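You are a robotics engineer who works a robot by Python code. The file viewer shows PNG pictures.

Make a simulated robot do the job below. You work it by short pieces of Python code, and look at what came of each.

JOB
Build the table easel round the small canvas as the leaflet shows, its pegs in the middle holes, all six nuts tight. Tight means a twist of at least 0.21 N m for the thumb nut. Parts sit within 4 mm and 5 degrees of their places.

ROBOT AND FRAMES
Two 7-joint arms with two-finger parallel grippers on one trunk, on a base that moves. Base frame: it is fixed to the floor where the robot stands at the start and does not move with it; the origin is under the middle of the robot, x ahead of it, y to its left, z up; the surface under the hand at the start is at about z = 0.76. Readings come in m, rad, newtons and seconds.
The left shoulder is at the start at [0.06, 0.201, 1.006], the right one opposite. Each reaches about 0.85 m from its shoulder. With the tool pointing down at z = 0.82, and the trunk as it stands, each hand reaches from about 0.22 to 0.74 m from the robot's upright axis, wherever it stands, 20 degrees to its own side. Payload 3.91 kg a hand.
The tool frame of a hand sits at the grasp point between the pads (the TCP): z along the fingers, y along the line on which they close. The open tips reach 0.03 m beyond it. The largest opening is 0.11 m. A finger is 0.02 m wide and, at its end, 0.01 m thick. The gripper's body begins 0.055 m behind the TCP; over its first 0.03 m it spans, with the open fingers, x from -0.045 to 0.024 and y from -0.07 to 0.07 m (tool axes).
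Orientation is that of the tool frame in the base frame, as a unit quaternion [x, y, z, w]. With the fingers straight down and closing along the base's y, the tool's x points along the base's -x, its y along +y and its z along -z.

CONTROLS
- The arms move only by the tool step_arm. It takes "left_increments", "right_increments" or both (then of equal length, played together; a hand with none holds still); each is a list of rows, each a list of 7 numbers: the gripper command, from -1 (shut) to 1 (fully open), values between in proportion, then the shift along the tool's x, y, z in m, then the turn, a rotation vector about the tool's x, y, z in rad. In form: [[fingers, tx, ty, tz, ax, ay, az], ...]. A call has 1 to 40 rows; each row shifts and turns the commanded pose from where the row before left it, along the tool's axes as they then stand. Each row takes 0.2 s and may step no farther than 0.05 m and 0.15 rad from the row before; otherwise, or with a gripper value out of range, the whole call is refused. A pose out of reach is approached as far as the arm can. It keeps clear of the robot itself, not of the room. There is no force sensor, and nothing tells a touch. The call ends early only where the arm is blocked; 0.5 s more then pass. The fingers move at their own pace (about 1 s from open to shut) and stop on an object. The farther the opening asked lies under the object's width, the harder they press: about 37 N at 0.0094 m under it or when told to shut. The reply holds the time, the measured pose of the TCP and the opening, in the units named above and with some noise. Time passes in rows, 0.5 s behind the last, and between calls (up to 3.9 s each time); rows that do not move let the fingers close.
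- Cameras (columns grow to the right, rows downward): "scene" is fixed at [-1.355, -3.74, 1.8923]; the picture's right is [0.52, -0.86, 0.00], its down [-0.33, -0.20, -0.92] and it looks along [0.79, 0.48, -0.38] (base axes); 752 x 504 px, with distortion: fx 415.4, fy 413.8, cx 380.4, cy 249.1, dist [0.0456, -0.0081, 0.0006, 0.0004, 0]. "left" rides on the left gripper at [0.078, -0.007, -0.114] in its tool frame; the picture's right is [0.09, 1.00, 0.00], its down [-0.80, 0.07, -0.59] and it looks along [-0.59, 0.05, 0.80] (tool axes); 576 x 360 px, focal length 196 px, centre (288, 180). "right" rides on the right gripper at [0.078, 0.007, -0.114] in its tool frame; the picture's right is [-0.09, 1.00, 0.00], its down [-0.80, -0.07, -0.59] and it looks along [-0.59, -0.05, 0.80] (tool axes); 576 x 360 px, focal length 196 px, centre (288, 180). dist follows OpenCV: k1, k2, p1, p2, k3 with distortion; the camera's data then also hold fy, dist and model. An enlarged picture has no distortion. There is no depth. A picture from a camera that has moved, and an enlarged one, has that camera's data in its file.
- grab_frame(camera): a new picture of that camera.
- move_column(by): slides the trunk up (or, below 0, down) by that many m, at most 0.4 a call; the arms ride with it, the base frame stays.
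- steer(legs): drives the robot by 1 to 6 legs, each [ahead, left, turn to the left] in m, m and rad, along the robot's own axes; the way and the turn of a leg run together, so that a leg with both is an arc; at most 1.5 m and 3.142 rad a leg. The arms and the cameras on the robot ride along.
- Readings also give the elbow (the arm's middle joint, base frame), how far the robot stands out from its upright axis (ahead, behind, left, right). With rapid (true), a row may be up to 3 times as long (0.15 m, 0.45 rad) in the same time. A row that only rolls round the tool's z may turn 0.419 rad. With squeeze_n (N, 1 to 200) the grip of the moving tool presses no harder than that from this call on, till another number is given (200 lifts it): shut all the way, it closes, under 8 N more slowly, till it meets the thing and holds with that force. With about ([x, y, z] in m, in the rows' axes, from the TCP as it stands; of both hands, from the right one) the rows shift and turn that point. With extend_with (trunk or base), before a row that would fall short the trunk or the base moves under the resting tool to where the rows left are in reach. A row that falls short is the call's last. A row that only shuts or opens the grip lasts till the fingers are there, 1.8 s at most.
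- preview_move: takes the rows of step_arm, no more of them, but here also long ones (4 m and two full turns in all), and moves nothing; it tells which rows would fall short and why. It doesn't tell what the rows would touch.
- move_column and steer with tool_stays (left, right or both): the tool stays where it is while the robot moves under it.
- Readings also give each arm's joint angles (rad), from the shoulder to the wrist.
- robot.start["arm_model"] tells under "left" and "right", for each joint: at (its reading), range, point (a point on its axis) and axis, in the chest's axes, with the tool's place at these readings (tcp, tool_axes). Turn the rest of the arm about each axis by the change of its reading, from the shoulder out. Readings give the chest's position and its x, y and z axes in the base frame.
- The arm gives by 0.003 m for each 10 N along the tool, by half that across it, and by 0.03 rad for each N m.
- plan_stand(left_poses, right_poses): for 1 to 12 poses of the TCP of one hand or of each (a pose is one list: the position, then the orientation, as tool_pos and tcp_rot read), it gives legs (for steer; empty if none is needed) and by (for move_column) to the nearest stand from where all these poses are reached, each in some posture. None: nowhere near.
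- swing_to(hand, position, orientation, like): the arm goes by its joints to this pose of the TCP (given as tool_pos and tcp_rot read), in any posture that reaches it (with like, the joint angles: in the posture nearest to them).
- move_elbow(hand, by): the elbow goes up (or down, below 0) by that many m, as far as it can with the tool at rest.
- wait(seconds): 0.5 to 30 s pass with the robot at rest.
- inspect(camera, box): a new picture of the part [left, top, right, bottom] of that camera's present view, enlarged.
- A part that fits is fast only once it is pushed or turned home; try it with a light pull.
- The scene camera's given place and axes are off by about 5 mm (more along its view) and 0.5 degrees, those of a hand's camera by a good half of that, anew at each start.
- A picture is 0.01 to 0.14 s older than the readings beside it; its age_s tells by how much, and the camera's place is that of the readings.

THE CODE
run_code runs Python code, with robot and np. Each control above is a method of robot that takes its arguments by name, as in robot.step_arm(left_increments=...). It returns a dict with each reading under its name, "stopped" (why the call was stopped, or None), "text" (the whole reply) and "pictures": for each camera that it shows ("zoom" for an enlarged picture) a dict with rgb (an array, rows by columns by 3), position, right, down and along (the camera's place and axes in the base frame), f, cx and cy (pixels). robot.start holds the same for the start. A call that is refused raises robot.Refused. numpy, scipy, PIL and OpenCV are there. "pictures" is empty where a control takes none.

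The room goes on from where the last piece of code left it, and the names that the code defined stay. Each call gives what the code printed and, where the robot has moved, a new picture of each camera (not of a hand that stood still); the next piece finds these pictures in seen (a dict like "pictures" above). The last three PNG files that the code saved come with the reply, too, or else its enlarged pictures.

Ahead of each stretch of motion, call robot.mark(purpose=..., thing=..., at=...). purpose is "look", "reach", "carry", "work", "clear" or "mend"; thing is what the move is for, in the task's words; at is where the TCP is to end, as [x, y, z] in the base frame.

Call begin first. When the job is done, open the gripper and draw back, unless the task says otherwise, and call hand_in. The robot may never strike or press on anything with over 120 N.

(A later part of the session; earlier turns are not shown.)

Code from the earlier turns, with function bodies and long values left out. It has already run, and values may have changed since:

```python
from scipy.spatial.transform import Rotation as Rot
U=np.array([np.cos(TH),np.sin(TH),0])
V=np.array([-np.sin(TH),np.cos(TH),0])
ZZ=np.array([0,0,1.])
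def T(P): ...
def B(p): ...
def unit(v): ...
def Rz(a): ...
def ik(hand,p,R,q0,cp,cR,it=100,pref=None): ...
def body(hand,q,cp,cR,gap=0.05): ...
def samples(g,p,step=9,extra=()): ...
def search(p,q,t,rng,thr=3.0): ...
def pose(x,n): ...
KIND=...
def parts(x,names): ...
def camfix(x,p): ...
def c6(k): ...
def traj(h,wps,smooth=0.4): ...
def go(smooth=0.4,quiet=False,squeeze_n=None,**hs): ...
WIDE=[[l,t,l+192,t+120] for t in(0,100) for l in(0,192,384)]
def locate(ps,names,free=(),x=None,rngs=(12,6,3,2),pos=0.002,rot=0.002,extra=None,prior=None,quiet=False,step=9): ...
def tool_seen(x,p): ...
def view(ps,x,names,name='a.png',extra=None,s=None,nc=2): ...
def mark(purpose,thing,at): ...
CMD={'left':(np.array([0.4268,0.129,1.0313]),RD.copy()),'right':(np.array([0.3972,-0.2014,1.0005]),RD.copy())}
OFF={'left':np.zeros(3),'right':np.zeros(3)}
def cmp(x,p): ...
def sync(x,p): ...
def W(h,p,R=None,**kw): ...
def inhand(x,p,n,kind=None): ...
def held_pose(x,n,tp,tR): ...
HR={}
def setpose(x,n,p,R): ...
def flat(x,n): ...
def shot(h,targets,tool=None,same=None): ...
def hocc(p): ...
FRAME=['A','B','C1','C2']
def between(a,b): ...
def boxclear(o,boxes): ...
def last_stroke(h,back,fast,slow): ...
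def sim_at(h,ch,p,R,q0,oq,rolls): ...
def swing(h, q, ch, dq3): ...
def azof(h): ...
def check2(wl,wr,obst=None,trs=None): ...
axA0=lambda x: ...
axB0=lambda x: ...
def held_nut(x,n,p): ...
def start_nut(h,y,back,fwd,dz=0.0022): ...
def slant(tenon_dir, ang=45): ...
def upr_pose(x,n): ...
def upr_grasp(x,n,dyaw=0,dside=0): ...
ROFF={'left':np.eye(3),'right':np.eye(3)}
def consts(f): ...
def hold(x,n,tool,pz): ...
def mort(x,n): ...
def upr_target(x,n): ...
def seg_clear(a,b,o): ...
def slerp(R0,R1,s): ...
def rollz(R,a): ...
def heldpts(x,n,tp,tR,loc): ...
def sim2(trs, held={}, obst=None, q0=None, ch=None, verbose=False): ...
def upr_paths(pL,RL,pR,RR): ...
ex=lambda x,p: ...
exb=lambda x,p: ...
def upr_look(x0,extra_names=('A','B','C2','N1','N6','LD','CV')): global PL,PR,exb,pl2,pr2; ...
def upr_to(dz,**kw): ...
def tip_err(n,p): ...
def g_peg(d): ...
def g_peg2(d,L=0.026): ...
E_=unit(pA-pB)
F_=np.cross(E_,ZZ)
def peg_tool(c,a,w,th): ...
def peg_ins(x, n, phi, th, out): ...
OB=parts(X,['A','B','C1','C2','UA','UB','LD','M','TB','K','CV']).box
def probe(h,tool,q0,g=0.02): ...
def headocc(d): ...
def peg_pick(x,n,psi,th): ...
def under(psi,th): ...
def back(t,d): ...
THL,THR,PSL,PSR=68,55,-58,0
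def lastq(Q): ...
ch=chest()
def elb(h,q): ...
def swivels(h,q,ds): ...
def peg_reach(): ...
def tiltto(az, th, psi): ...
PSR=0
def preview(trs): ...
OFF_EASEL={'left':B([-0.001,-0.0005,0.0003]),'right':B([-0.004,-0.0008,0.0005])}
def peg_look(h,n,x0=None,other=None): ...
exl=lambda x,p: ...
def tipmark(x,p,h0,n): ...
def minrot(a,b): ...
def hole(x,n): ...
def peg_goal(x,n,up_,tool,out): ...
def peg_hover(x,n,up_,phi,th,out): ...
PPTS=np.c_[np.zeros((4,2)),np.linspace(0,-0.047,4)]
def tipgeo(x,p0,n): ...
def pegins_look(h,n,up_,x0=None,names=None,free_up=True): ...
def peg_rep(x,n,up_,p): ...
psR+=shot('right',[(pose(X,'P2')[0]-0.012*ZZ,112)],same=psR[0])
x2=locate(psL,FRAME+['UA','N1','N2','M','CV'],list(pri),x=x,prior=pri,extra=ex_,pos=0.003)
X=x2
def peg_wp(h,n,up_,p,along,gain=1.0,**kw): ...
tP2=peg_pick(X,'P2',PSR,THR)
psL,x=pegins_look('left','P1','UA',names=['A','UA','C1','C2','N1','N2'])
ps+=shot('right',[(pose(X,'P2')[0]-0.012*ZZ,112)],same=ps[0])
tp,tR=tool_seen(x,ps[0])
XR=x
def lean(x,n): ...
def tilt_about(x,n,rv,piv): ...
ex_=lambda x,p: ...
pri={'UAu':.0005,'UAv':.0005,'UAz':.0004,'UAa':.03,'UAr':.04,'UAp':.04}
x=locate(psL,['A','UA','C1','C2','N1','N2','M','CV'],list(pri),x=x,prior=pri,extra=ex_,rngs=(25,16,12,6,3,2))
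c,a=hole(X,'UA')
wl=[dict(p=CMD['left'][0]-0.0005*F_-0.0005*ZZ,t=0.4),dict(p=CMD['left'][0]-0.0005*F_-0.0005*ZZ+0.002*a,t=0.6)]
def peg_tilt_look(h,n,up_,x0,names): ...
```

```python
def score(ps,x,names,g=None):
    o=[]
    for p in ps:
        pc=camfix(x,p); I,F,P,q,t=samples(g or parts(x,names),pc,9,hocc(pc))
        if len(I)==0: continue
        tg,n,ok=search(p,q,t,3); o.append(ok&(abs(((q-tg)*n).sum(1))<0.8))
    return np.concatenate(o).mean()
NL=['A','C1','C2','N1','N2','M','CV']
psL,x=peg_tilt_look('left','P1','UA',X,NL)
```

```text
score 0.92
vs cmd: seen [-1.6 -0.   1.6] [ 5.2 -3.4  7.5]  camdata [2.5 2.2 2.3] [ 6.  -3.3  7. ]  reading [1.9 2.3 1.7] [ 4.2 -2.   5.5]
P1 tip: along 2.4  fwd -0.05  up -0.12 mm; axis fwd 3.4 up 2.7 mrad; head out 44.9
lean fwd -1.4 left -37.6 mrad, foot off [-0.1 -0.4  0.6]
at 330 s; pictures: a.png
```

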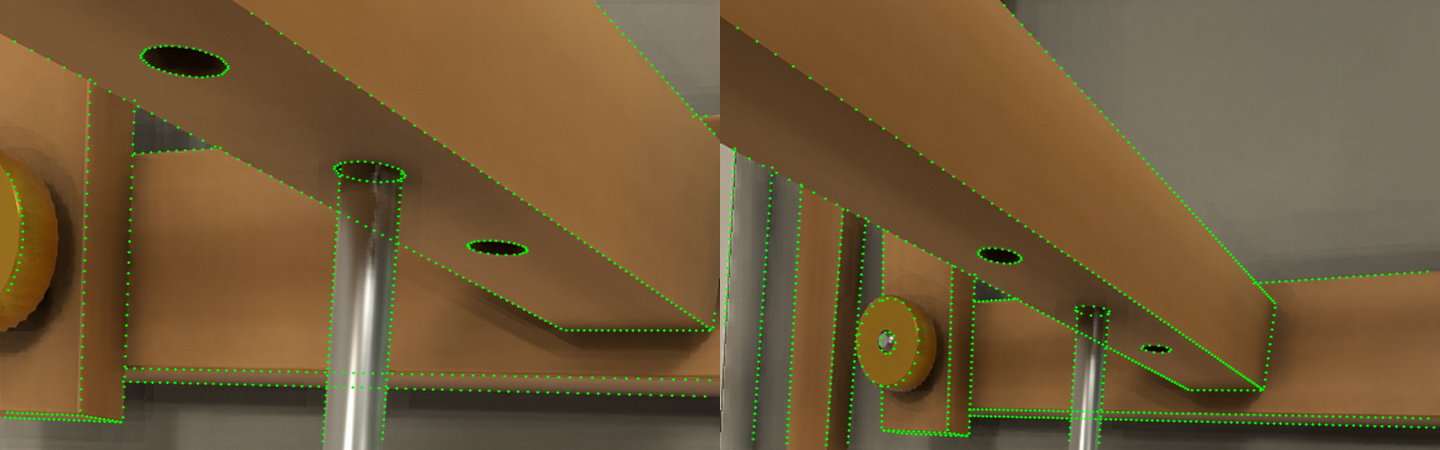

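```python
X['P2u'],X['P2v']=XR['P2u'],XR['P2v']
ps=shot('right',[WIDE[1]]); ps+=shot('right',[(pose(X,'P2')[0]-0.012*ZZ,112)],same=ps[0])
y=locate(ps,['BL','P2'],['P2u','P2v','P2r','P2p'],prior={'P2u':.0005,'P2v':.0005,'P2r':.01,'P2p':.01},rngs=(10,6,3,2))
hold(X,'P2',tool_seen(y,ps[0]),pose(y,'P2')); print([round(X[k],4) for k in c6('P2h')],HR['P2'][:,2].round(4))
KIND['P2']=KIND['P1']
p0=CMD['left'][0]
wl=[dict(p=p0-0.0008*ZZ,t=0.4),dict(p=p0-0.0008*ZZ+0.005*a,t=0.8)]
go(smooth=0.2,left=wl,right=[dict(p=CMD['right'][0]+0.022*ZZ,v=0.04),dict(p=CMD['right'][0]+0.04*ZZ,v=0.1)])
psL,x=peg_tilt_look('left','P1','UA',X,NL)
```

```text
fit n=355 med|r|=0.25 in1px=0.88 s162rx=0.0011(0.0006) s162ry=0.0003(0.0006) s162rz=-0.0015(0.0008) s162tx=-0.0006(0.0001) s162ty=0.0000(0.0001) s162tz=0.0008(0.0001) P2u=0.5860(0.0002) P2v=-0.5964(0.0001) P2r=-0.0006(0.0030) P2p=0.0011(0.0044)
[0, 0, 0, np.float64(0.0061), np.float64(-0.0), np.float64(0.026)] [-0.8177  0.0053 -0.5756]
left t=331.2 T [0.4352 0.278  0.8756] err mm [1.3 1.4 2. ] rot mrad [ 2.  -2.7  7.9] gap 0.0121 q [ 1.38  0.71  0.49  1.9   0.57  0.35 -0.05]
right t=331.2 T [ 0.5715 -0.5989  0.8868] err mm [ 0.3  0.5 -0.2] rot mrad [4.8 4.4 5.8] gap 0.0122 q [ 0.81  0.8   0.09  1.86 -0.78 -0.58 -0.08]
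score 0.92
vs cmd: seen [-1.4  0.3  1.2] [ 2.6 -3.8  8. ]  camdata [2.5 2.5 2.7] [ 0.3 -0.4  7.7]  reading [1.3 1.4 2. ] [ 2.  -2.7  7.9]
P1 tip: along 7.1  fwd 0.13  up -1.01 mm; axis fwd 3.2 up 5.4 mrad; head out 40.2
lean fwd -0.8 left -37.7 mrad, foot off [-0.1 -0.4  0.5]
at 331 s; pictures: scene, right, left, a.png
```

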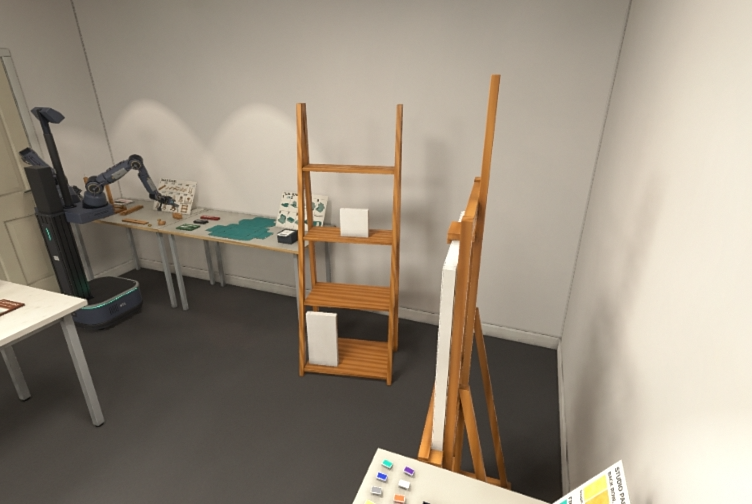

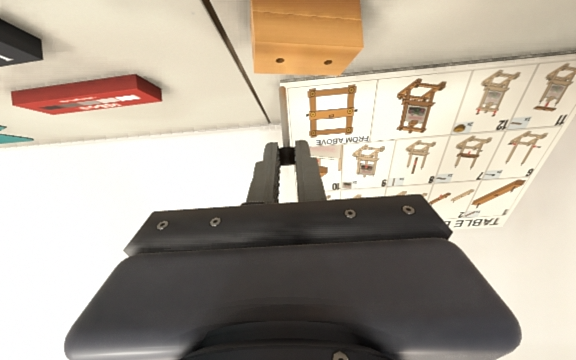

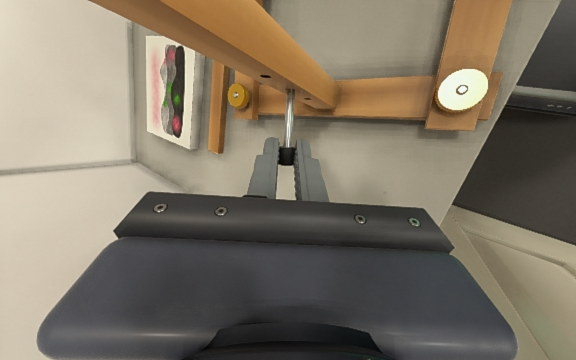

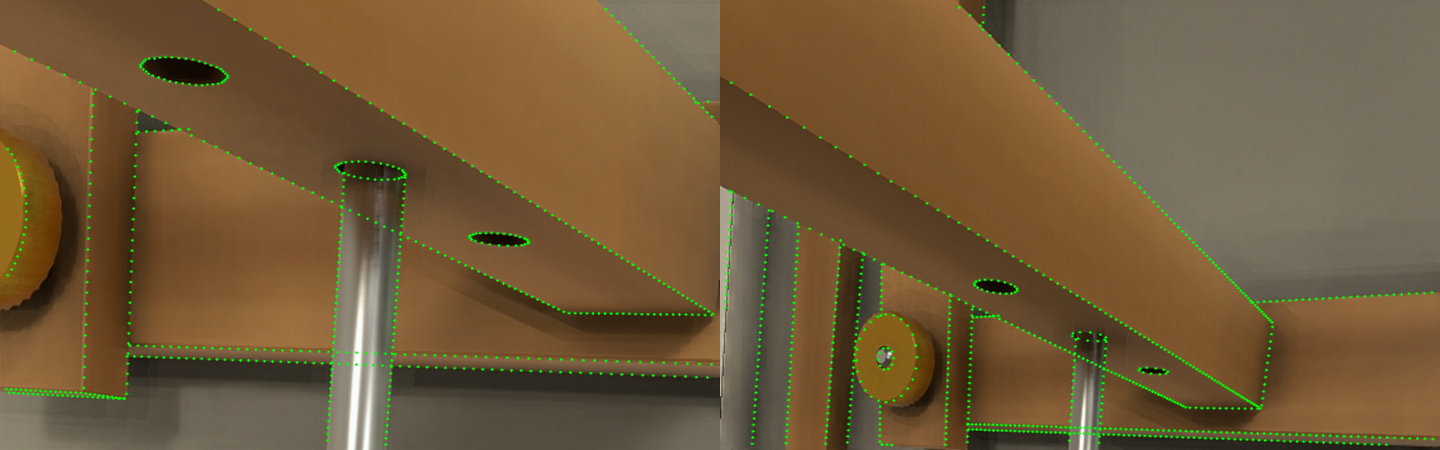

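```python
xt=x; OFF['right']=OFF_EASEL['right'].copy(); ROFF['right']=np.eye(3)
PHR=35; hR_=peg_hover(X,'P2','UB',PHR,THR,X['gL']+0.007); print(T(hR_[0]))
pR,RR=CMD['right']; p0=CMD['left'][0]
wr=[dict(p=B([0.50,-0.36,0.93]),R=slerp(RR,hR_[1],0.45)),W('right',hR_[0]-0.05*E_+0.02*ZZ-0.015*F_,hR_[1]),W('right',*hR_,v=0.08)]
wl=[dict(p=p0+0.0004*ZZ+0.003*a,v=0.012),dict(p=p0+0.0002*ZZ+0.0254*a,v=0.015)]
trs={'left':traj('left',wl,0.3),'right':traj('right',wr,0.6)}
Q=sim2(trs,{'right':('P2',PPTS,0.004)},obst=OB); preview(trs)
print(' '.join('%.3f'%boxclear(body('right',qq['right'],*ch,0.02),OB)[0] for qq in Q))
print(np.array([qq['right'] for qq in Q])[::2].round(2))
qf={'left':Q[-1]['left'],'right':ik('right',hR_[0]+0.04*E_,hR_[1],Q[-1]['right'],*ch)[0]}
print(between(body('left',qf['left'],*ch,0.02),body('right',qf['right'],*ch,0.02)))
```

```text
[ 0.4868 -0.0647  0.8687]
rows 20 ik 0.0001 max dq 0.12 | left wall 0.044 elbow/left@10; left leaflet 0.488 fing@10; left z 0.124 hous@0; left obst 0.005 fing/10@10; right held-own 0.102 held-flange@1; right held z 0.058 @0; right wall 0.308 fing/back@0; right leaflet 0.123 held@0; right z 0.082 hous@19; right obst 0.003 held/13@19; arms 0.228 fing-held@19
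  q end {'left': array([ 1.37,  0.72,  0.53,  1.96,  0.6 ,  0.26, -0.06]), 'right': array([ 0.32,  1.55,  0.66,  2.01, -0.12, -0.83,  0.61])}
every row is in reach
0.080 0.084 0.096 0.119 0.133 0.145 0.153 0.151 0.146 0.139 0.131 0.124 0.100 0.078 0.063 0.056 0.054 0.054 0.050 0.047
[[ 0.8   0.81  0.08  1.88 -0.75 -0.58 -0.09]
 [ 0.76  0.76  0.12  2.   -0.65 -0.55 -0.04]
 [ 0.69  0.71  0.17  2.15 -0.5  -0.53  0.05]
 [ 0.61  0.69  0.25  2.27 -0.34 -0.53  0.15]
 [ 0.54  0.77  0.34  2.32 -0.2  -0.57  0.27]
 [ 0.5   0.95  0.45  2.3  -0.13 -0.63  0.4 ]
 [ 0.48  1.18  0.56  2.23 -0.12 -0.72  0.52]
 [ 0.44  1.4   0.63  2.14 -0.14 -0.78  0.6 ]
 [ 0.38  1.5   0.65  2.06 -0.14 -0.81  0.62]
 [ 0.33  1.54  0.65  2.01 -0.12 -0.83  0.61]]
(0.21020034388864145, 'cam-cam')
at 331 s; pictures: scene
```

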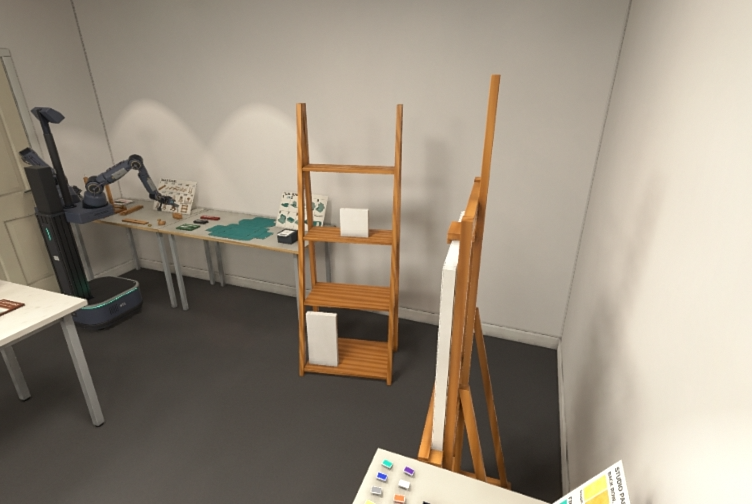

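```python
mark('work','pegs',wl[-1]['p'])
go(smooth=0.5,left=[dict(p=p0+0.0004*ZZ+0.003*a,v=0.012),dict(p=p0+0.0003*ZZ+0.014*a,v=0.012)],right=wr[:2])
psL,x=peg_tilt_look('left','P1','UA',X,NL)
```

```text
left t=335.6 T [0.4355 0.2646 0.8752] err mm [-0.7  1.8  1.3] rot mrad [ 4.7 -2.9  8.7] gap 0.0121 q [ 1.38  0.71  0.52  1.94  0.59  0.3  -0.06]
right t=335.6 T [ 0.4832 -0.1163  0.8885] err mm [-1.2 -0.6  0.3] rot mrad [1.7 3.5 1. ] gap 0.0122 q [ 0.45  1.41  0.64  2.15 -0.17 -0.79  0.63]
score 0.28
vs cmd: seen [-1.5  2.5  0.6] [ 6.2 -1.2 11.9]  camdata [2.3 3.1 2.8] [ 4.4 -2.2  9.6]  reading [-0.7  1.8  1.3] [ 4.7 -2.9  8.7]
P1 tip: along 20.6  fwd 2.22  up -1.71 mm; axis fwd -5.6 up 1.3 mrad; head out 26.6
lean fwd -21.0 left -39.5 mrad, foot off [-0.2  1.5  0.7]
at 336 s; pictures: scene, right, left, a.png
```

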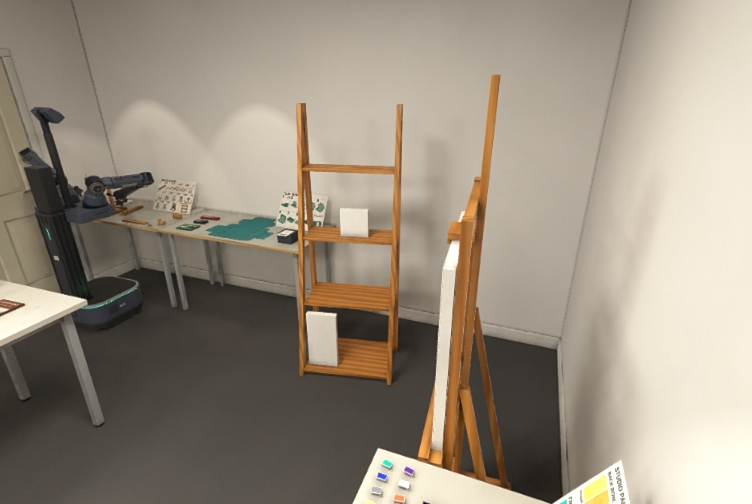

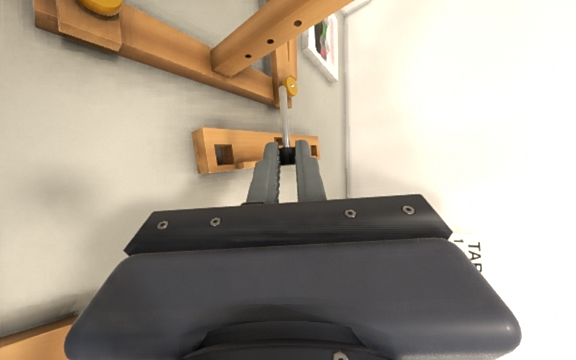

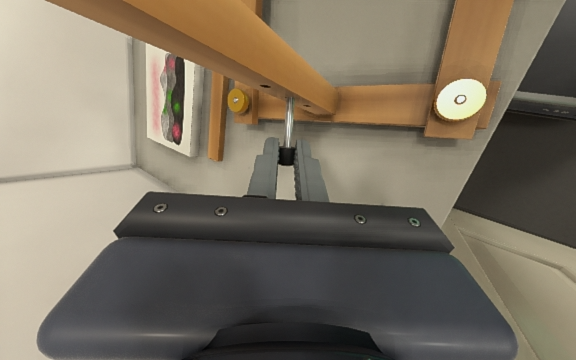

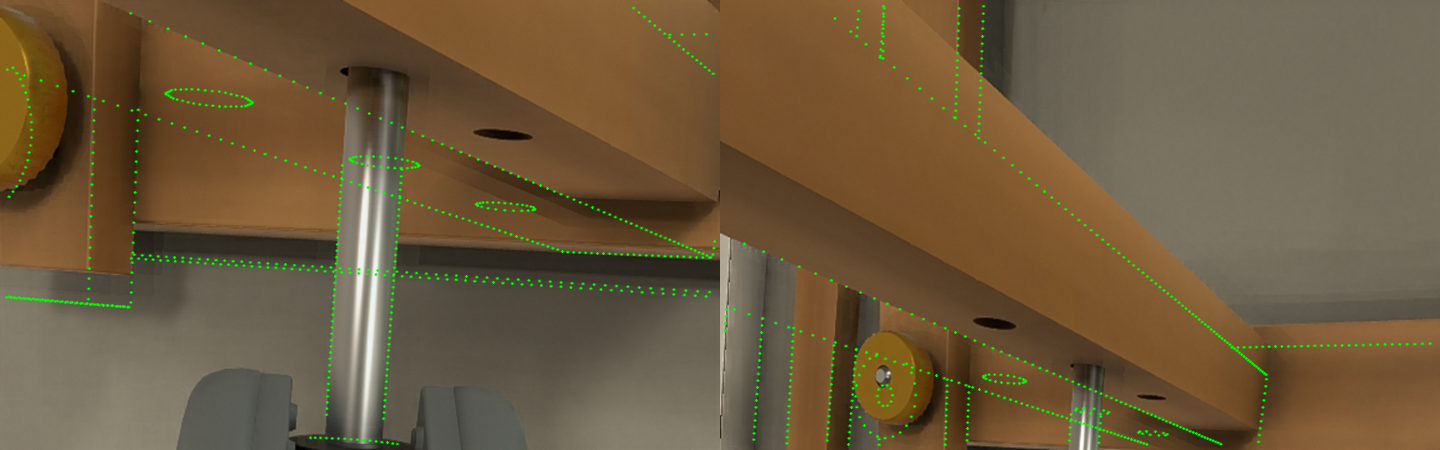

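```python
GROUP=['A','B','C1','C2','N1','N2','N5','N6']
def gtf(x):
    c=(pose(x,'A')[0]+pose(x,'B')[0])/2; R=Rz(np.degrees(x.get('Ga',0)))
    R=Rot.from_rotvec(x.get('Gr',0)*F_+x.get('Gp',0)*E_).as_matrix()@R
    return c+x.get('Gu',0)*U+x.get('Gv',0)*V+x.get('Gz',0)*ZZ-R@c,R
def ggeo(x,names): return parts(x,names).at(*gtf(x))
def bake(x,names):
    t,R=gtf(x); x=dict(x)
    for n in names:
        p,Q=pose(x,n); fl=n+'z' not in x; setpose(x,n,t+R@p,R@Q)
        if fl: flat(x,n)
    for k in 'uvazrp': x['G'+k]=0.
    return x
psR=shot('right',WIDE[:3]+[WIDE[4]])
x=dict(X); x.update(Gu=0.001,Gv=-0.006,Ga=0.)
for k in c6(psL[0]['shot']): x[k]=0.
x=locate(psL[:3],['M','CV'],[],x=x,rngs=(8,4,2))
x=locate(psR,['LD','CV'],[],x=x,rngs=(16,8,4,2))
tilt_about(x,'UA',0.05*F_,pose(X,'UA')[0]-0.011*E_)
exg=lambda x,p:ggeo(x,GROUP+['UA','UB'])
view(psL[:3]+psR[:3],x,['M','CV','LD'],'a.png',extra=exg,nc=3)
```

```text
fit n=92 med|r|=0.17 in1px=0.95 s166rx=0.0002(0.0009) s166ry=0.0006(0.0008) s166rz=-0.0000(0.0009) s166tx=0.0009(0.0004) s166ty=0.0006(0.0005) s166tz=-0.0005(0.0005)
fit n=255 med|r|=0.24 in1px=0.92 s168rx=-0.0015(0.0007) s168ry=0.0006(0.0008) s168rz=-0.0009(0.0005) s168tx=0.0009(0.0002) s168ty=0.0005(0.0001) s168tz=-0.0010(0.0003)
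at 336 s; pictures: a.png
```

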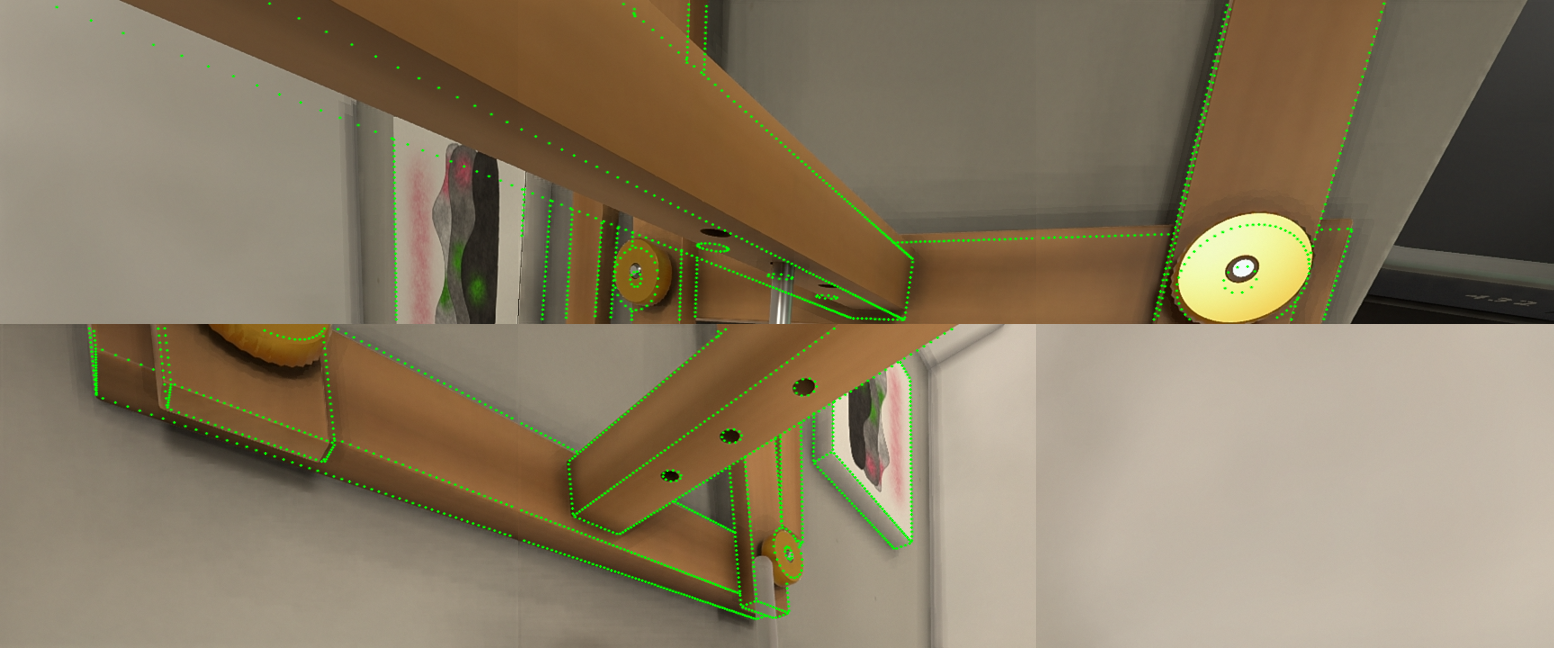

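```python
x['Ga']=-0.01; tilt_about(x,'UA',0.018*F_,pose(X,'UA')[0]-0.011*E_)
x=locate(psL[:3]+psR,['M','CV','LD'],['Gu','Gv','Ga'],x=x,extra=lambda x,p:ggeo(x,GROUP+['UB'])+ggeo(x,['UA']).occ(),rngs=(20,12,6,3,2))
pri={'UAu':.0005,'UAv':.0005,'UAz':.0005,'UAa':.05,'UAr':.06,'UAp':.06,'Gz':0.0005,'Gr':0.004}
x.update(Gz=0.,Gr=0.)
exg=lambda x,p:ggeo(x,GROUP+['UA','UB'])+inhand(x,psL[0],'P1')
x=locate(psL+psR,['M','CV','LD'],['Gu','Gv','Ga']+list(pri),x=x,extra=exg,prior=pri,rngs=(25,16,12,6,3,2))
view([psL[3],psL[1],psL[0],psL[2],psR[0],psR[1]],x,['M','CV','LD'],'a.png',extra=exg,nc=2)
xb=bake(x,GROUP+['UA','UB']); cmp(xb,psL[0]); peg_rep(xb,'P1','UA',psL[0]); print(lean(xb,'UA'))
```

```text
fit n=1185 med|r|=0.31 in1px=0.90 s166rx=0.0006(0.0008) s166ry=0.0005(0.0005) s166rz=0.0001(0.0005) s166tx=-0.0003(0.0002) s166ty=0.0023(0.0002) s166tz=-0.0001(0.0001) s168rx=-0.0014(0.0004) s168ry=0.0009(0.0003) s168rz=-0.0019(0.0004) s168tx=0.0010(0.0001) s168ty=0.0007(0.0001) s168tz=-0.0011(0.0001) Gu=0.0004(0.0001) Gv=-0.0069(0.0001) Ga=-0.0026(0.0005)
fit n=1883 med|r|=0.22 in1px=0.92 s166rx=0.0009(0.0007) s166ry=0.0009(0.0006) s166rz=-0.0004(0.0005) s166tx=-0.0004(0.0002) s166ty=0.0022(0.0002) s166tz=0.0002(0.0002) s168rx=-0.0015(0.0005) s168ry=0.0009(0.0004) s168rz=-0.0018(0.0004) s168tx=0.0009(0.0002) s168ty=0.0007(0.0001) s168tz=-0.0010(0.0002) Gu=0.0002(0.0001) Gv=-0.0069(0.0001) Ga=-0.0020(0.0004) UAu=0.4533(0.0001) UAv=0.2168(0.0000) UAz=0.7816(0.0001) UAa=0.1223(0.0012) UAr=0.0708(0.0014) UAp=-1.5718(0.0012) Gz=0.0001(0.0001) Gr=0.0001(0.0006)
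vs cmd: seen [-1.8  1.1  0.6] [ 5.7 -2.2  8.3]  camdata [2.3 3.1 2.8] [ 4.4 -2.2  9.6]  reading [-0.7  1.8  1.3] [ 4.7 -2.9  8.7]
P1 tip: along 12.7  fwd 0.87  up -1.97 mm; axis fwd 5.9 up 2.0 mrad; head out 34.5
lean fwd -2.7 left -45.1 mrad, foot off [-0.2 -0.5  0.9]
at 336 s; pictures: a.png
```

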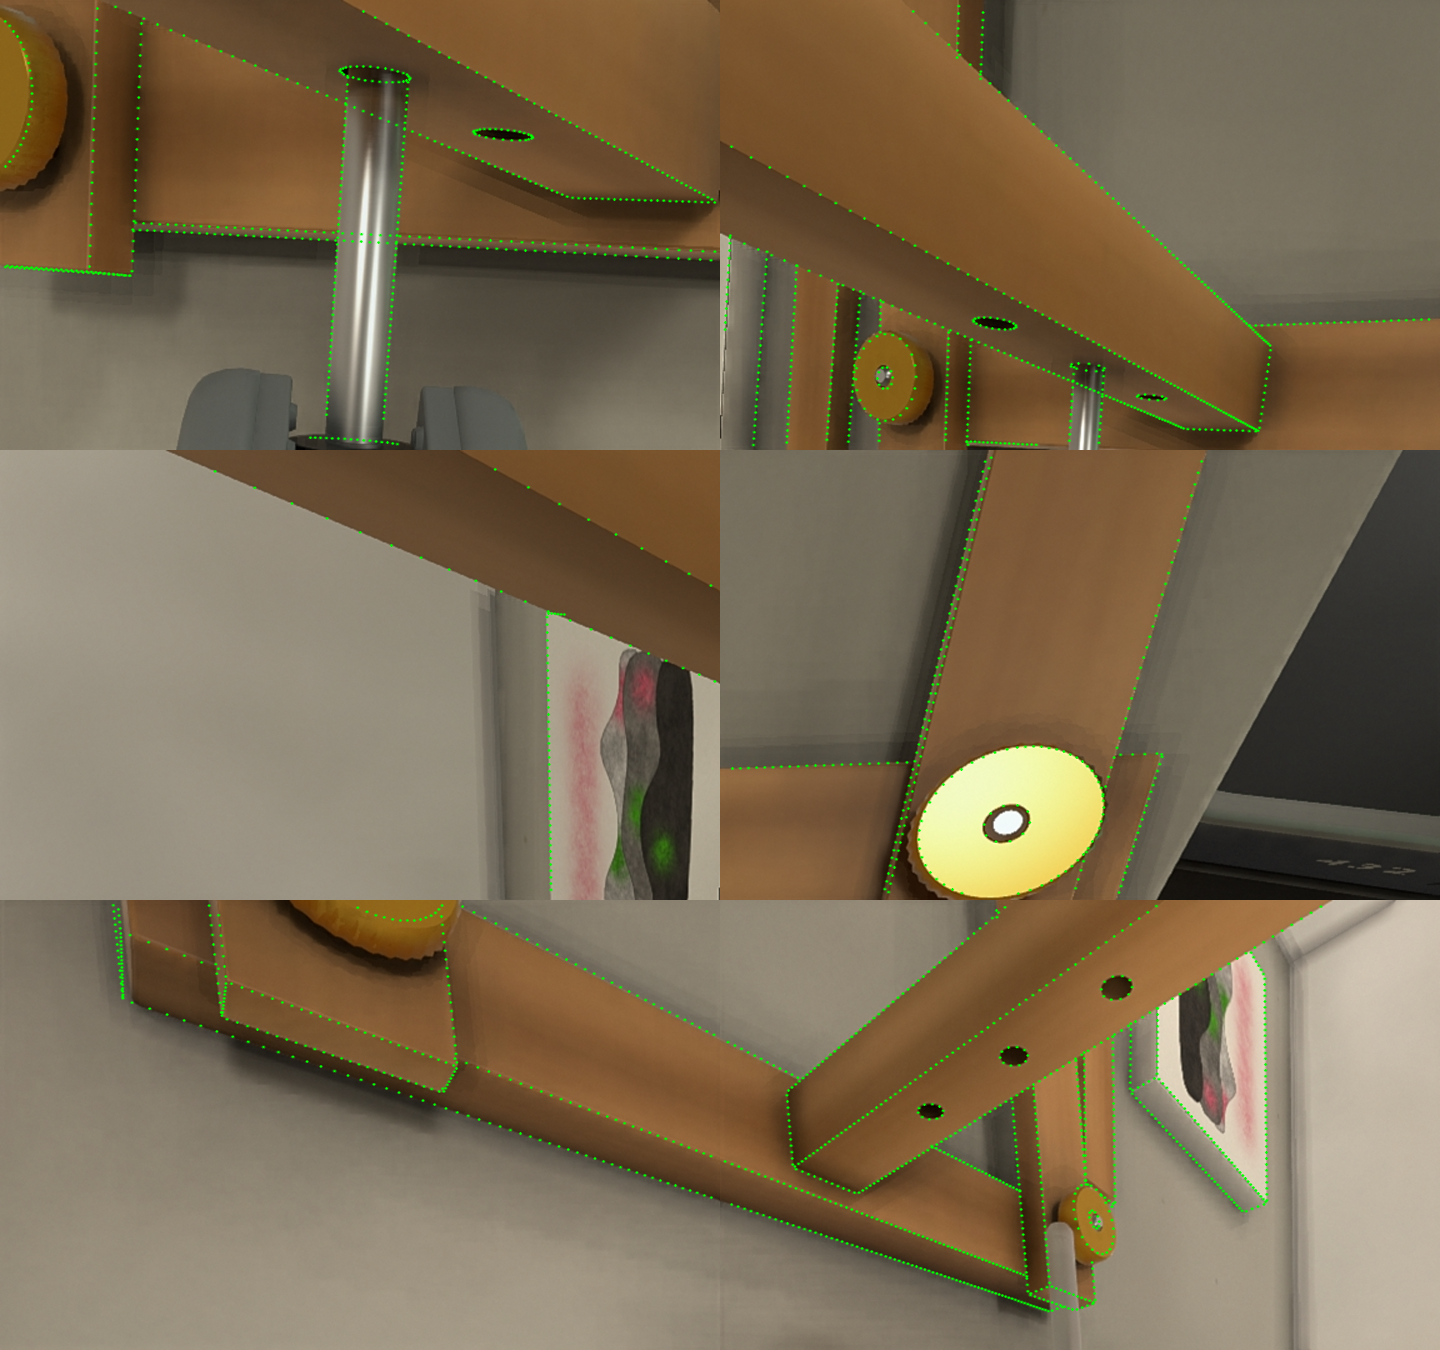

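```python
def plumb(x,n):
    p,f,e=mort(x,n[1]); R0=pose(x,n)[1]; s=np.sign(R0[:,1]@e); setpose(x,n,p,np.stack([ZZ,s*e,np.cross(ZZ,s*e)],1))
def easel_axes(x):
    global E_,F_
    E_=unit(mort(x,'A')[0]-mort(x,'B')[0]); F_=np.cross(E_,ZZ)
xt=dict(xb); X=dict(xb)
for n in GROUP:
    if n in('C1','C2') : X[n+'z']=0.7809; X[n+'r']=X[n+'p']=0.
    if n[0]=='N': X[n+'z']=0.7927; X[n+'r']=X[n+'p']=0.
plumb(X,'UA'); X['UBz']=0.7809; easel_axes(X); OB=parts(X,['A','B','C1','C2','UA','UB','LD','M','TB','K','CV']).box
sync(xt,psR[0])
c,a1=hole(xt,'UA'); c0_,a=hole(X,'UA'); print(T(a1),T(a))
Qr=Rot.from_rotvec(0.038*unit(np.cross(a,-ZZ))).as_matrix(); a2=Qr@a
p0,R0=CMD['left']; p1=c+Qr@(p0-c)+0.0007*ZZ-0.0012*a
mark('mend','left peg',p1+0.012*a2)
go(smooth=0.3,left=[dict(p=p1,R=Qr@R0,t=0.6),dict(p=p1+0.010*a2,v=0.012)])
def peg_look2(h,n,up_,x0,static,leans=None):
    c,a=hole(x0,up_)
    ps=shot(h,WIDE[:3]); ps+=shot(h,[(c,96)],same=ps[0])
    x=dict(x0); x.update(Gu=0.,Gv=0.,Ga=0.,Gz=0.,Gr=0.)
    x=locate(ps[:3],static,[],x=x,rngs=(8,4,2),quiet=True)
    x=locate(ps[:3],static,['Gu','Gv','Ga'],x=x,extra=lambda x,p:ggeo(x,GROUP)+ggeo(x,[up_]).occ(),rngs=(25,16,10,6,3,2),quiet=True,prior={'Gu':.002,'Gv':.004,'Ga':.005})
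    pri={up_+'u':.0005,up_+'v':.0005,up_+'z':.0005,up_+'a':.05,up_+'r':.06,up_+'p':.06,'Gu':.001,'Gv':.001,'Ga':.003}
    exg=lambda x,p:ggeo(x,GROUP+[up_])+inhand(x,ps[0],n); best=None
    for t0 in(leans or (0,0.022,0.044)):
        y=dict(x); plumb(y,up_); a0=hole(y,up_)[1]; tilt_about(y,up_,t0*np.cross(ZZ,a0),pose(y,up_)[0]+0.011*a0)
        y=locate(ps,static,list(pri),x=y,prior=pri,extra=exg,rngs=(16,10,6,3,2),quiet=True)
        sc=score(ps,y,None,ggeo(y,[up_]))
        if best is None or sc>best[0]: best=(sc,y)
    x=best[1]; print('score %.2f frame moved'%best[0],np.round([x['Gu']*1e3,x['Gv']*1e3,x['Ga']*1e3],1))
    view([ps[3],ps[1]],x,static,'a.png' if h=='left' else 'b.png',extra=exg)
    x=bake(x,GROUP+['UA','UB']); cmp(x,ps[0]); peg_rep(x,n,up_,ps[0]); print(lean(x,up_))
    return ps,x
psL,x=peg_look2('left','P1','UA',X,['M','CV'])
```

```text
[ 0.1644 -0.9854 -0.0451] [ 0.1626 -0.9867  0.    ]
left t=337.6 T [0.4379 0.2577 0.8772] err mm [0.2 4.1 1.2] rot mrad [ 5.  -3.2  4.6] gap 0.0121 q [ 1.37  0.7   0.53  1.98  0.6   0.23 -0.07]
score 0.93 frame moved [ 0.7 -4.7  1.8]
vs cmd: seen [-1.6 -0.2  0.5] [ 4.7 -2.1  3.8]  camdata [1.6 3.6 2.4] [4.9 0.1 3.4]  reading [0.2 4.1 1.2] [ 5.  -3.2  4.6]
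P1 tip: along 18.0  fwd 0.82  up -2.00 mm; axis fwd -0.7 up -35.0 mrad; head out 29.3
lean fwd -2.5 left -45.3 mrad, foot off [-0.2 -0.6  0.6]
at 338 s; pictures: scene, left, a.png
```

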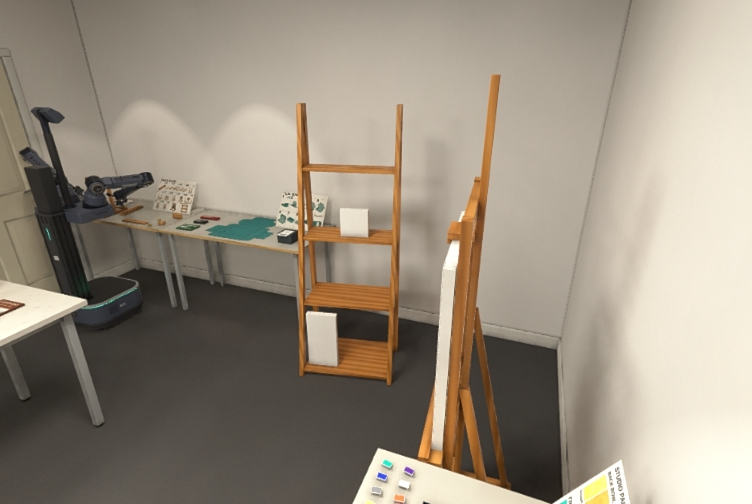

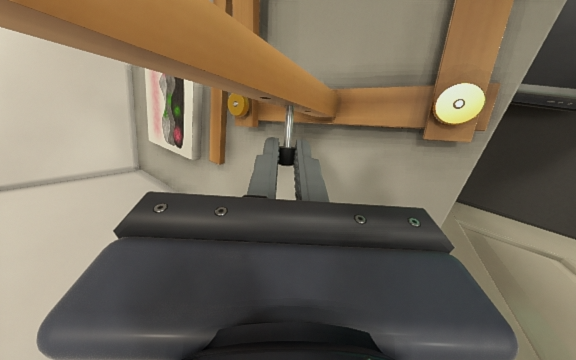

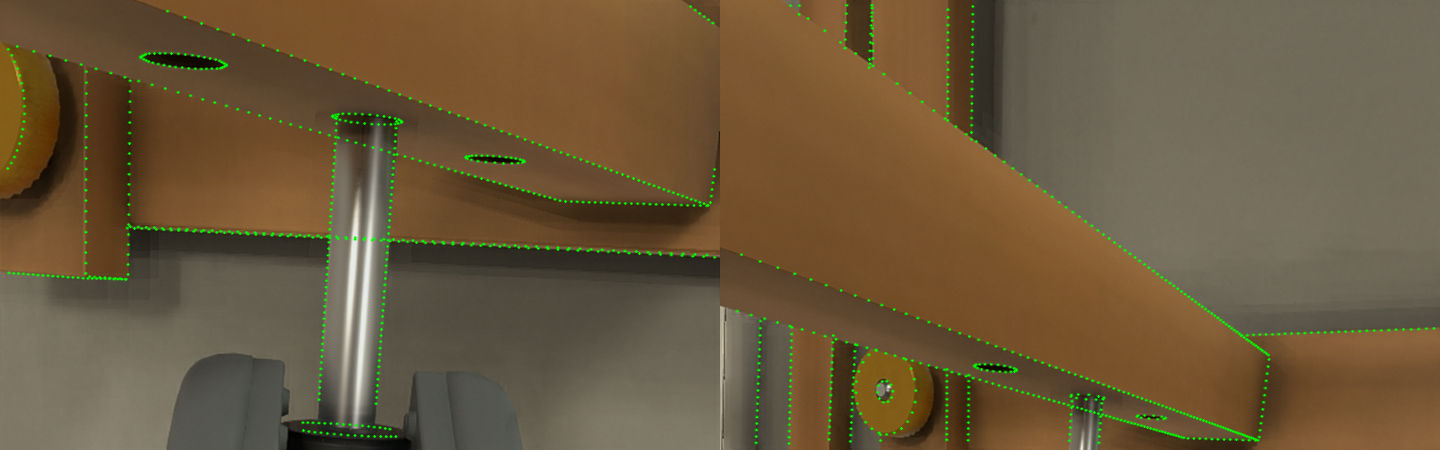

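```python
def adopt(x,ups=('UA','UB')):
    global X,OB
    X=dict(x)
    for n in GROUP:
        if n in('C1','C2') : X[n+'z']=0.7809; X[n+'r']=X[n+'p']=0.
        if n[0]=='N': X[n+'z']=0.7927; X[n+'r']=X[n+'p']=0.
    easel_axes(X)
    for n in ups: plumb(X,n)
    OB=parts(X,['A','B','C1','C2','UA','UB','LD','M','TB','K','CV']).box
xt=x
psR=shot('right',WIDE[:3]+[WIDE[4]])
y=dict(x); y=locate(psR,['LD','CV'],[],x=y,rngs=(8,4,2))
y=locate(psR,['LD','CV'],['Gu','Gv','Ga'],x=y,extra=lambda x,p:ggeo(x,GROUP+['UB']),rngs=(20,12,6,3,2))
xb=bake(y,GROUP+['UA','UB']); adopt(xb,['UA']); X['UBz']=0.7809; print(lean(X,'UB'),T(mort(X,'A')[0]),T(mort(X,'B')[0]))
sync(y,psR[0])
hR_=peg_hover(X,'P2','UB',PHR,THR,X['gL']+0.005)
mark('carry','right peg',hR_[0])
go(right=[W('right',hR_[0]-0.012*E_,hR_[1],v=0.08),W('right',*hR_,v=0.04)])
psR,x=peg_look2('right','P2','UB',X,['LD','CV'],leans=(0,))
```

```text
fit n=254 med|r|=0.24 in1px=0.89 s171rx=-0.0014(0.0007) s171ry=0.0007(0.0008) s171rz=-0.0008(0.0005) s171tx=0.0002(0.0002) s171ty=0.0006(0.0001) s171tz=-0.0005(0.0003)
fit n=822 med|r|=0.26 in1px=0.89 s171rx=-0.0014(0.0004) s171ry=0.0011(0.0003) s171rz=-0.0011(0.0005) s171tx=0.0003(0.0001) s171ty=0.0006(0.0001) s171tz=-0.0005(0.0001) Gu=-0.0006(0.0001) Gv=0.0023(0.0001) Ga=0.0002(0.0006)
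lean fwd 0.0 left -0.1 mrad, foot off [ 1.1 -0.2  0. ] [0.4538 0.208  0.7809] [0.4869 0.0124 0.7809]
right t=339.1 T [ 0.4873 -0.0721  0.8704] err mm [-2.2 -0.3  0.5] rot mrad [ 2.6  0.9 -1.2] gap 0.0122 q [ 0.34  1.53  0.65  2.04 -0.14 -0.83  0.62]
score 0.87 frame moved [ 0.3  0.5 -2.9]
vs cmd: seen [-3.   0.6 -1.1] [ 2.7  1.8 -0.2]  camdata [-1.6  0.4 -0.3] [3.5 1.9 2.8]  reading [-2.2 -0.3  0.5] [ 2.6  0.9 -1.2]
P2 tip: along -5.1  fwd -0.19  up 0.70 mm; axis fwd -3.9 up 1.8 mrad; head out 52.4
lean fwd 4.0 left 1.4 mrad, foot off [ 0.9  0.2 -0.3]
at 339 s; pictures: scene, right, b.png
```

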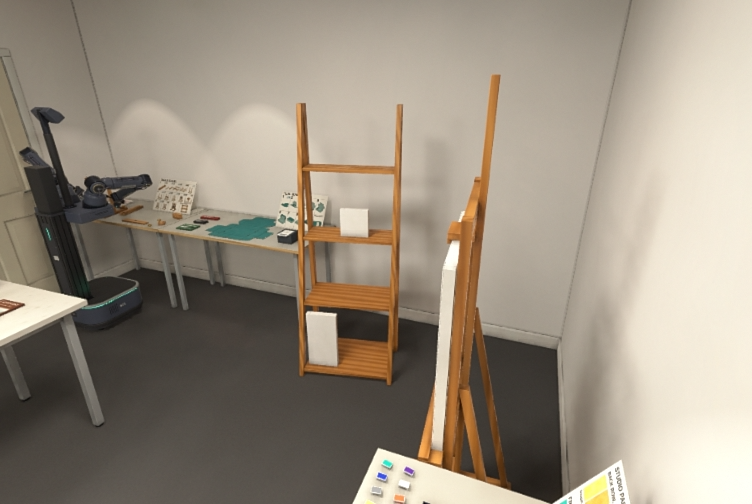

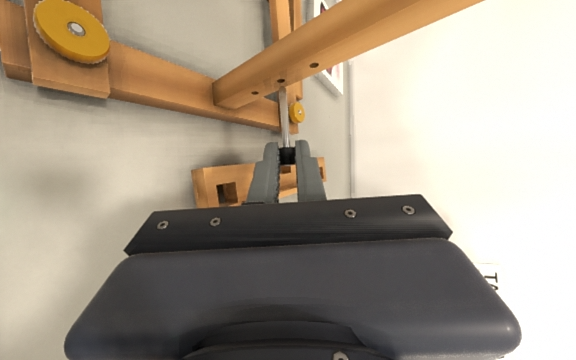

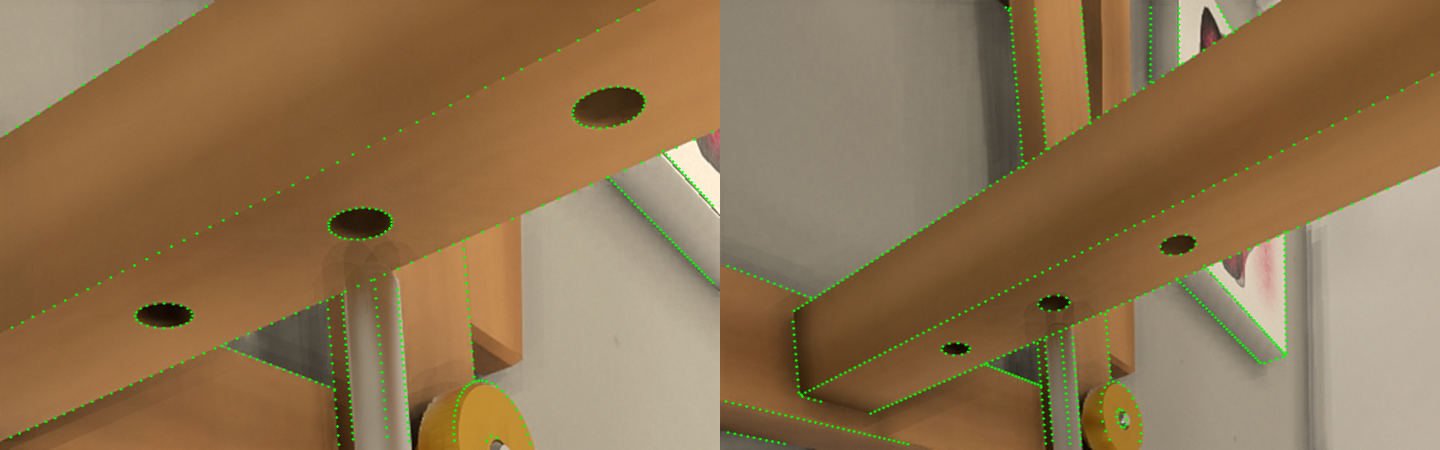

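```python
def peg_fine(h,n,up_,ps,x,static):
    y=dict(x); y[up_+'z']=0.7809; p_=pose(y,up_); R=p_[1]; e=unit(R[:,1]-ZZ*R[2,1]); setpose(y,up_,p_[0],np.stack([ZZ,e,np.cross(ZZ,e)],1))
    pri={up_+'u':.0005,up_+'v':.0005,up_+'a':.01,n+'hty':.0002,n+'hrz':.004,'Gu':.001,'Gv':.001,'Ga':.003}
    y=locate(ps,static,list(pri),x=y,prior=pri,extra=lambda x,p:ggeo(x,GROUP+[up_])+inhand(x,ps[0],n),rngs=(6,3,2))
    view([ps[3],ps[-1]],y,static,'b.png',extra=lambda x,p:ggeo(x,GROUP+[up_])+inhand(x,ps[0],n)+tipgeo(x,ps[0],n))
    y=bake(y,GROUP+['UA','UB']); cmp(y,ps[0]); peg_rep(y,n,up_,ps[0]); return y
psR+=shot('right',[[240,105,336,165]],same=psR[0])
y=peg_fine('right','P2','UB',psR,x,['LD','CV','M'])
```

```text
fit n=1228 med|r|=0.25 in1px=0.89 s172rx=-0.0017(0.0003) s172ry=0.0012(0.0002) s172rz=0.0011(0.0006) s172tx=0.0003(0.0002) s172ty=0.0013(0.0002) s172tz=0.0008(0.0001) UBu=0.4881(0.0001) UBv=0.0133(0.0001) UBa=0.1554(0.0011) P2hty=0.0001(0.0000) P2hrz=0.0023(0.0013) Gu=0.0005(0.0001) Gv=0.0004(0.0002) Ga=0.0008(0.0007)
vs cmd: seen [-2.3  1.  -0.7] [ 1.1  2.4 -0.1]  camdata [-1.6  0.4 -0.3] [3.5 1.9 2.8]  reading [-2.2 -0.3  0.5] [ 2.6  0.9 -1.2]
P2 tip: along -5.1  fwd -0.07  up 0.76 mm; axis fwd -2.4 up 1.9 mrad; head out 52.4
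at 339 s; pictures: b.png
```

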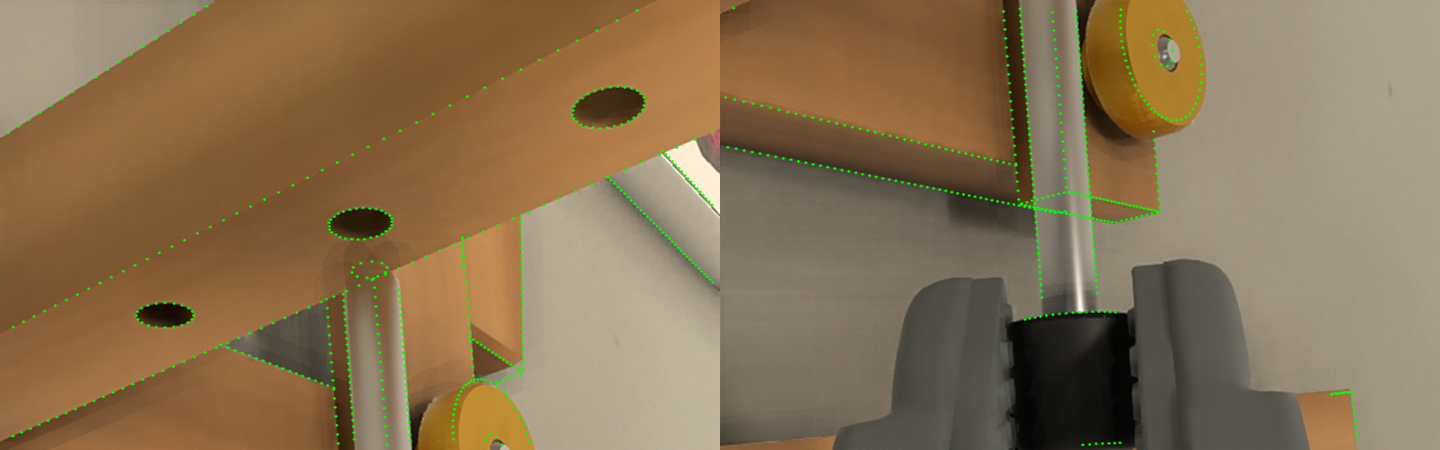

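```python
adopt(y,['UA']); sync(X,psR[0])
w=peg_wp('right','P2','UB',psR[0],0.0005,v=0.012)
mark('work','right peg',w['p'])
go(smooth=0.3,right=[peg_wp('right','P2','UB',psR[0],-0.003,t=0.3),w])
psR,x=peg_look2('right','P2','UB',X,['LD','CV','M'],leans=(0,0.02))
psR+=shot('right',[[240,105,336,165]],same=psR[0])
y=peg_fine('right','P2','UB',psR,x,['LD','CV','M'])
```

```text
right t=340.4 T [ 0.4872 -0.0664  0.8701] err mm [-1.6 -0.1  0.9] rot mrad [1.3 0.2 1.1] gap 0.0122 q [ 0.33  1.54  0.65  2.03 -0.13 -0.84  0.62]
score 0.88 frame moved [ 0.1 -0.5 -0.8]
vs cmd: seen [-2.2  0.7 -0.1] [1.8 1.3 0.4]  camdata [-1.1 -0.1  1. ] [2.4 2.5 1.1]  reading [-1.6 -0.1  0.9] [1.3 0.2 1.1]
P2 tip: along 0.4  fwd 0.14  up 0.80 mm; axis fwd -2.7 up 2.4 mrad; head out 46.9
lean fwd 3.2 left 2.0 mrad, foot off [ 1.   0.3 -0.2]
fit n=1259 med|r|=0.25 in1px=0.89 s175rx=-0.0004(0.0003) s175ry=0.0019(0.0002) s175rz=-0.0009(0.0006) s175tx=0.0004(0.0002) s175ty=0.0001(0.0002) s175tz=0.0010(0.0001) UBu=0.4887(0.0001) UBv=0.0132(0.0000) UBa=0.1554(0.0011) P2hty=0.0001(0.0000) P2hrz=0.0037(0.0013) Gu=-0.0001(0.0001) Gv=0.0005(0.0002) Ga=0.0013(0.0006)
vs cmd: seen [-2.   0.9  0.1] [1.3 2.1 0.2]  camdata [-1.1 -0.1  1. ] [2.4 2.5 1.1]  reading [-1.6 -0.1  0.9] [1.3 0.2 1.1]
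P2 tip: along 0.4  fwd 0.17  up 0.79 mm; axis fwd -1.7 up 2.9 mrad; head out 46.8
at 340 s; pictures: scene, right, b.png
```

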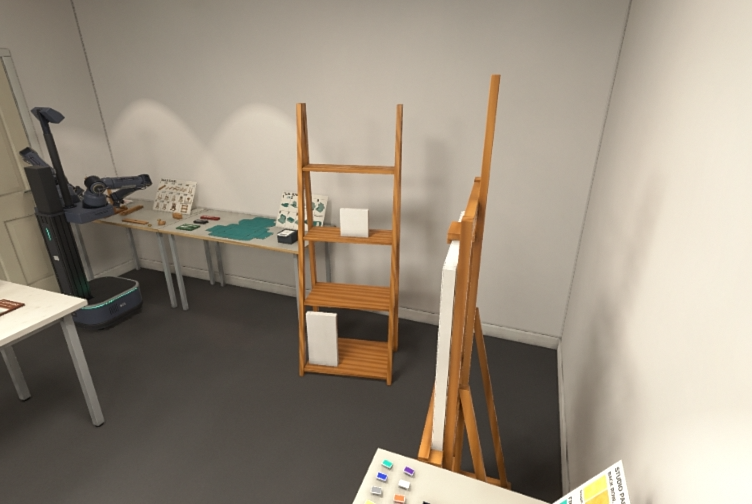

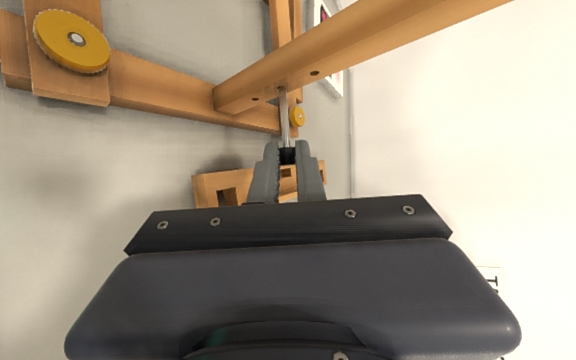

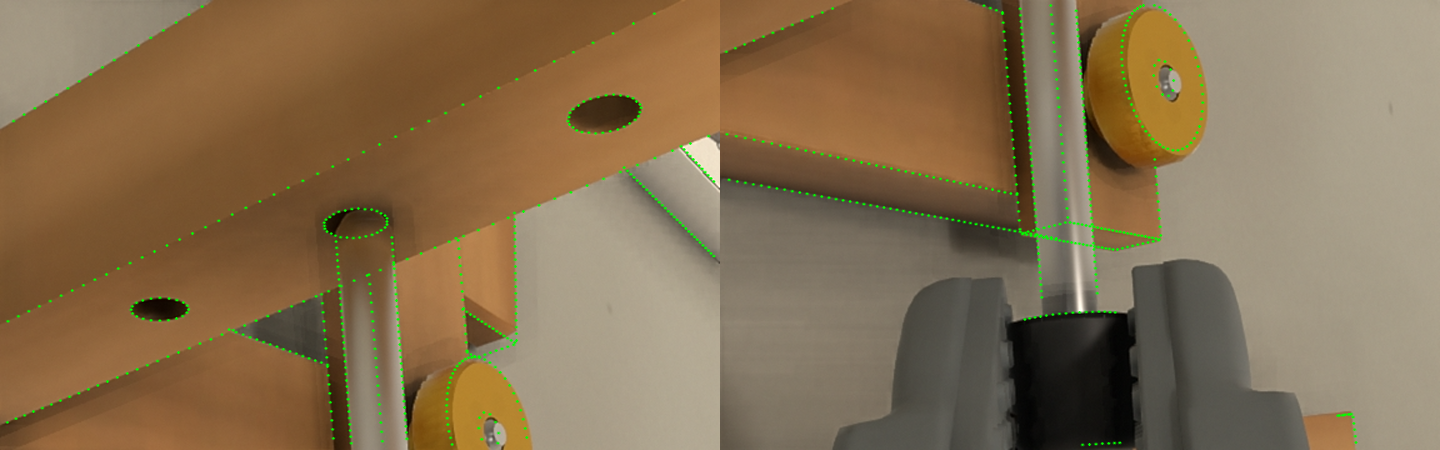

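```python
adopt(y,['UA']); sync(X,psR[0])
go(smooth=0.2,right=[peg_wp('right','P2','UB',psR[0],0.0005,t=0.5),peg_wp('right','P2','UB',psR[0],0.006,v=0.01)])
psR,x=peg_look2('right','P2','UB',X,['LD','CV','M'])
```

```text
right t=342.1 T [ 0.4844 -0.0621  0.8696] err mm [-3.3 -1.3  1.2] rot mrad [ 2.6  0.9 -1.2] gap 0.0122 q [ 0.31  1.55  0.65  2.03 -0.12 -0.86  0.62]
score 0.91 frame moved [ 0.  -0.3 -2.5]
vs cmd: seen [-3.2  0.3  0.1] [ 1.8  1.4 -0.9]  camdata [-1.6 -0.5 -0. ] [ 3.2  1.3 -0. ]  reading [-3.3 -1.3  1.2] [ 2.6  0.9 -1.2]
P2 tip: along 5.6  fwd -0.61  up 0.22 mm; axis fwd -11.2 up 3.3 mrad; head out 41.7
lean fwd 2.5 left 1.7 mrad, foot off [ 0.8  0.3 -0.1]
at 342 s; pictures: scene, right, b.png
```

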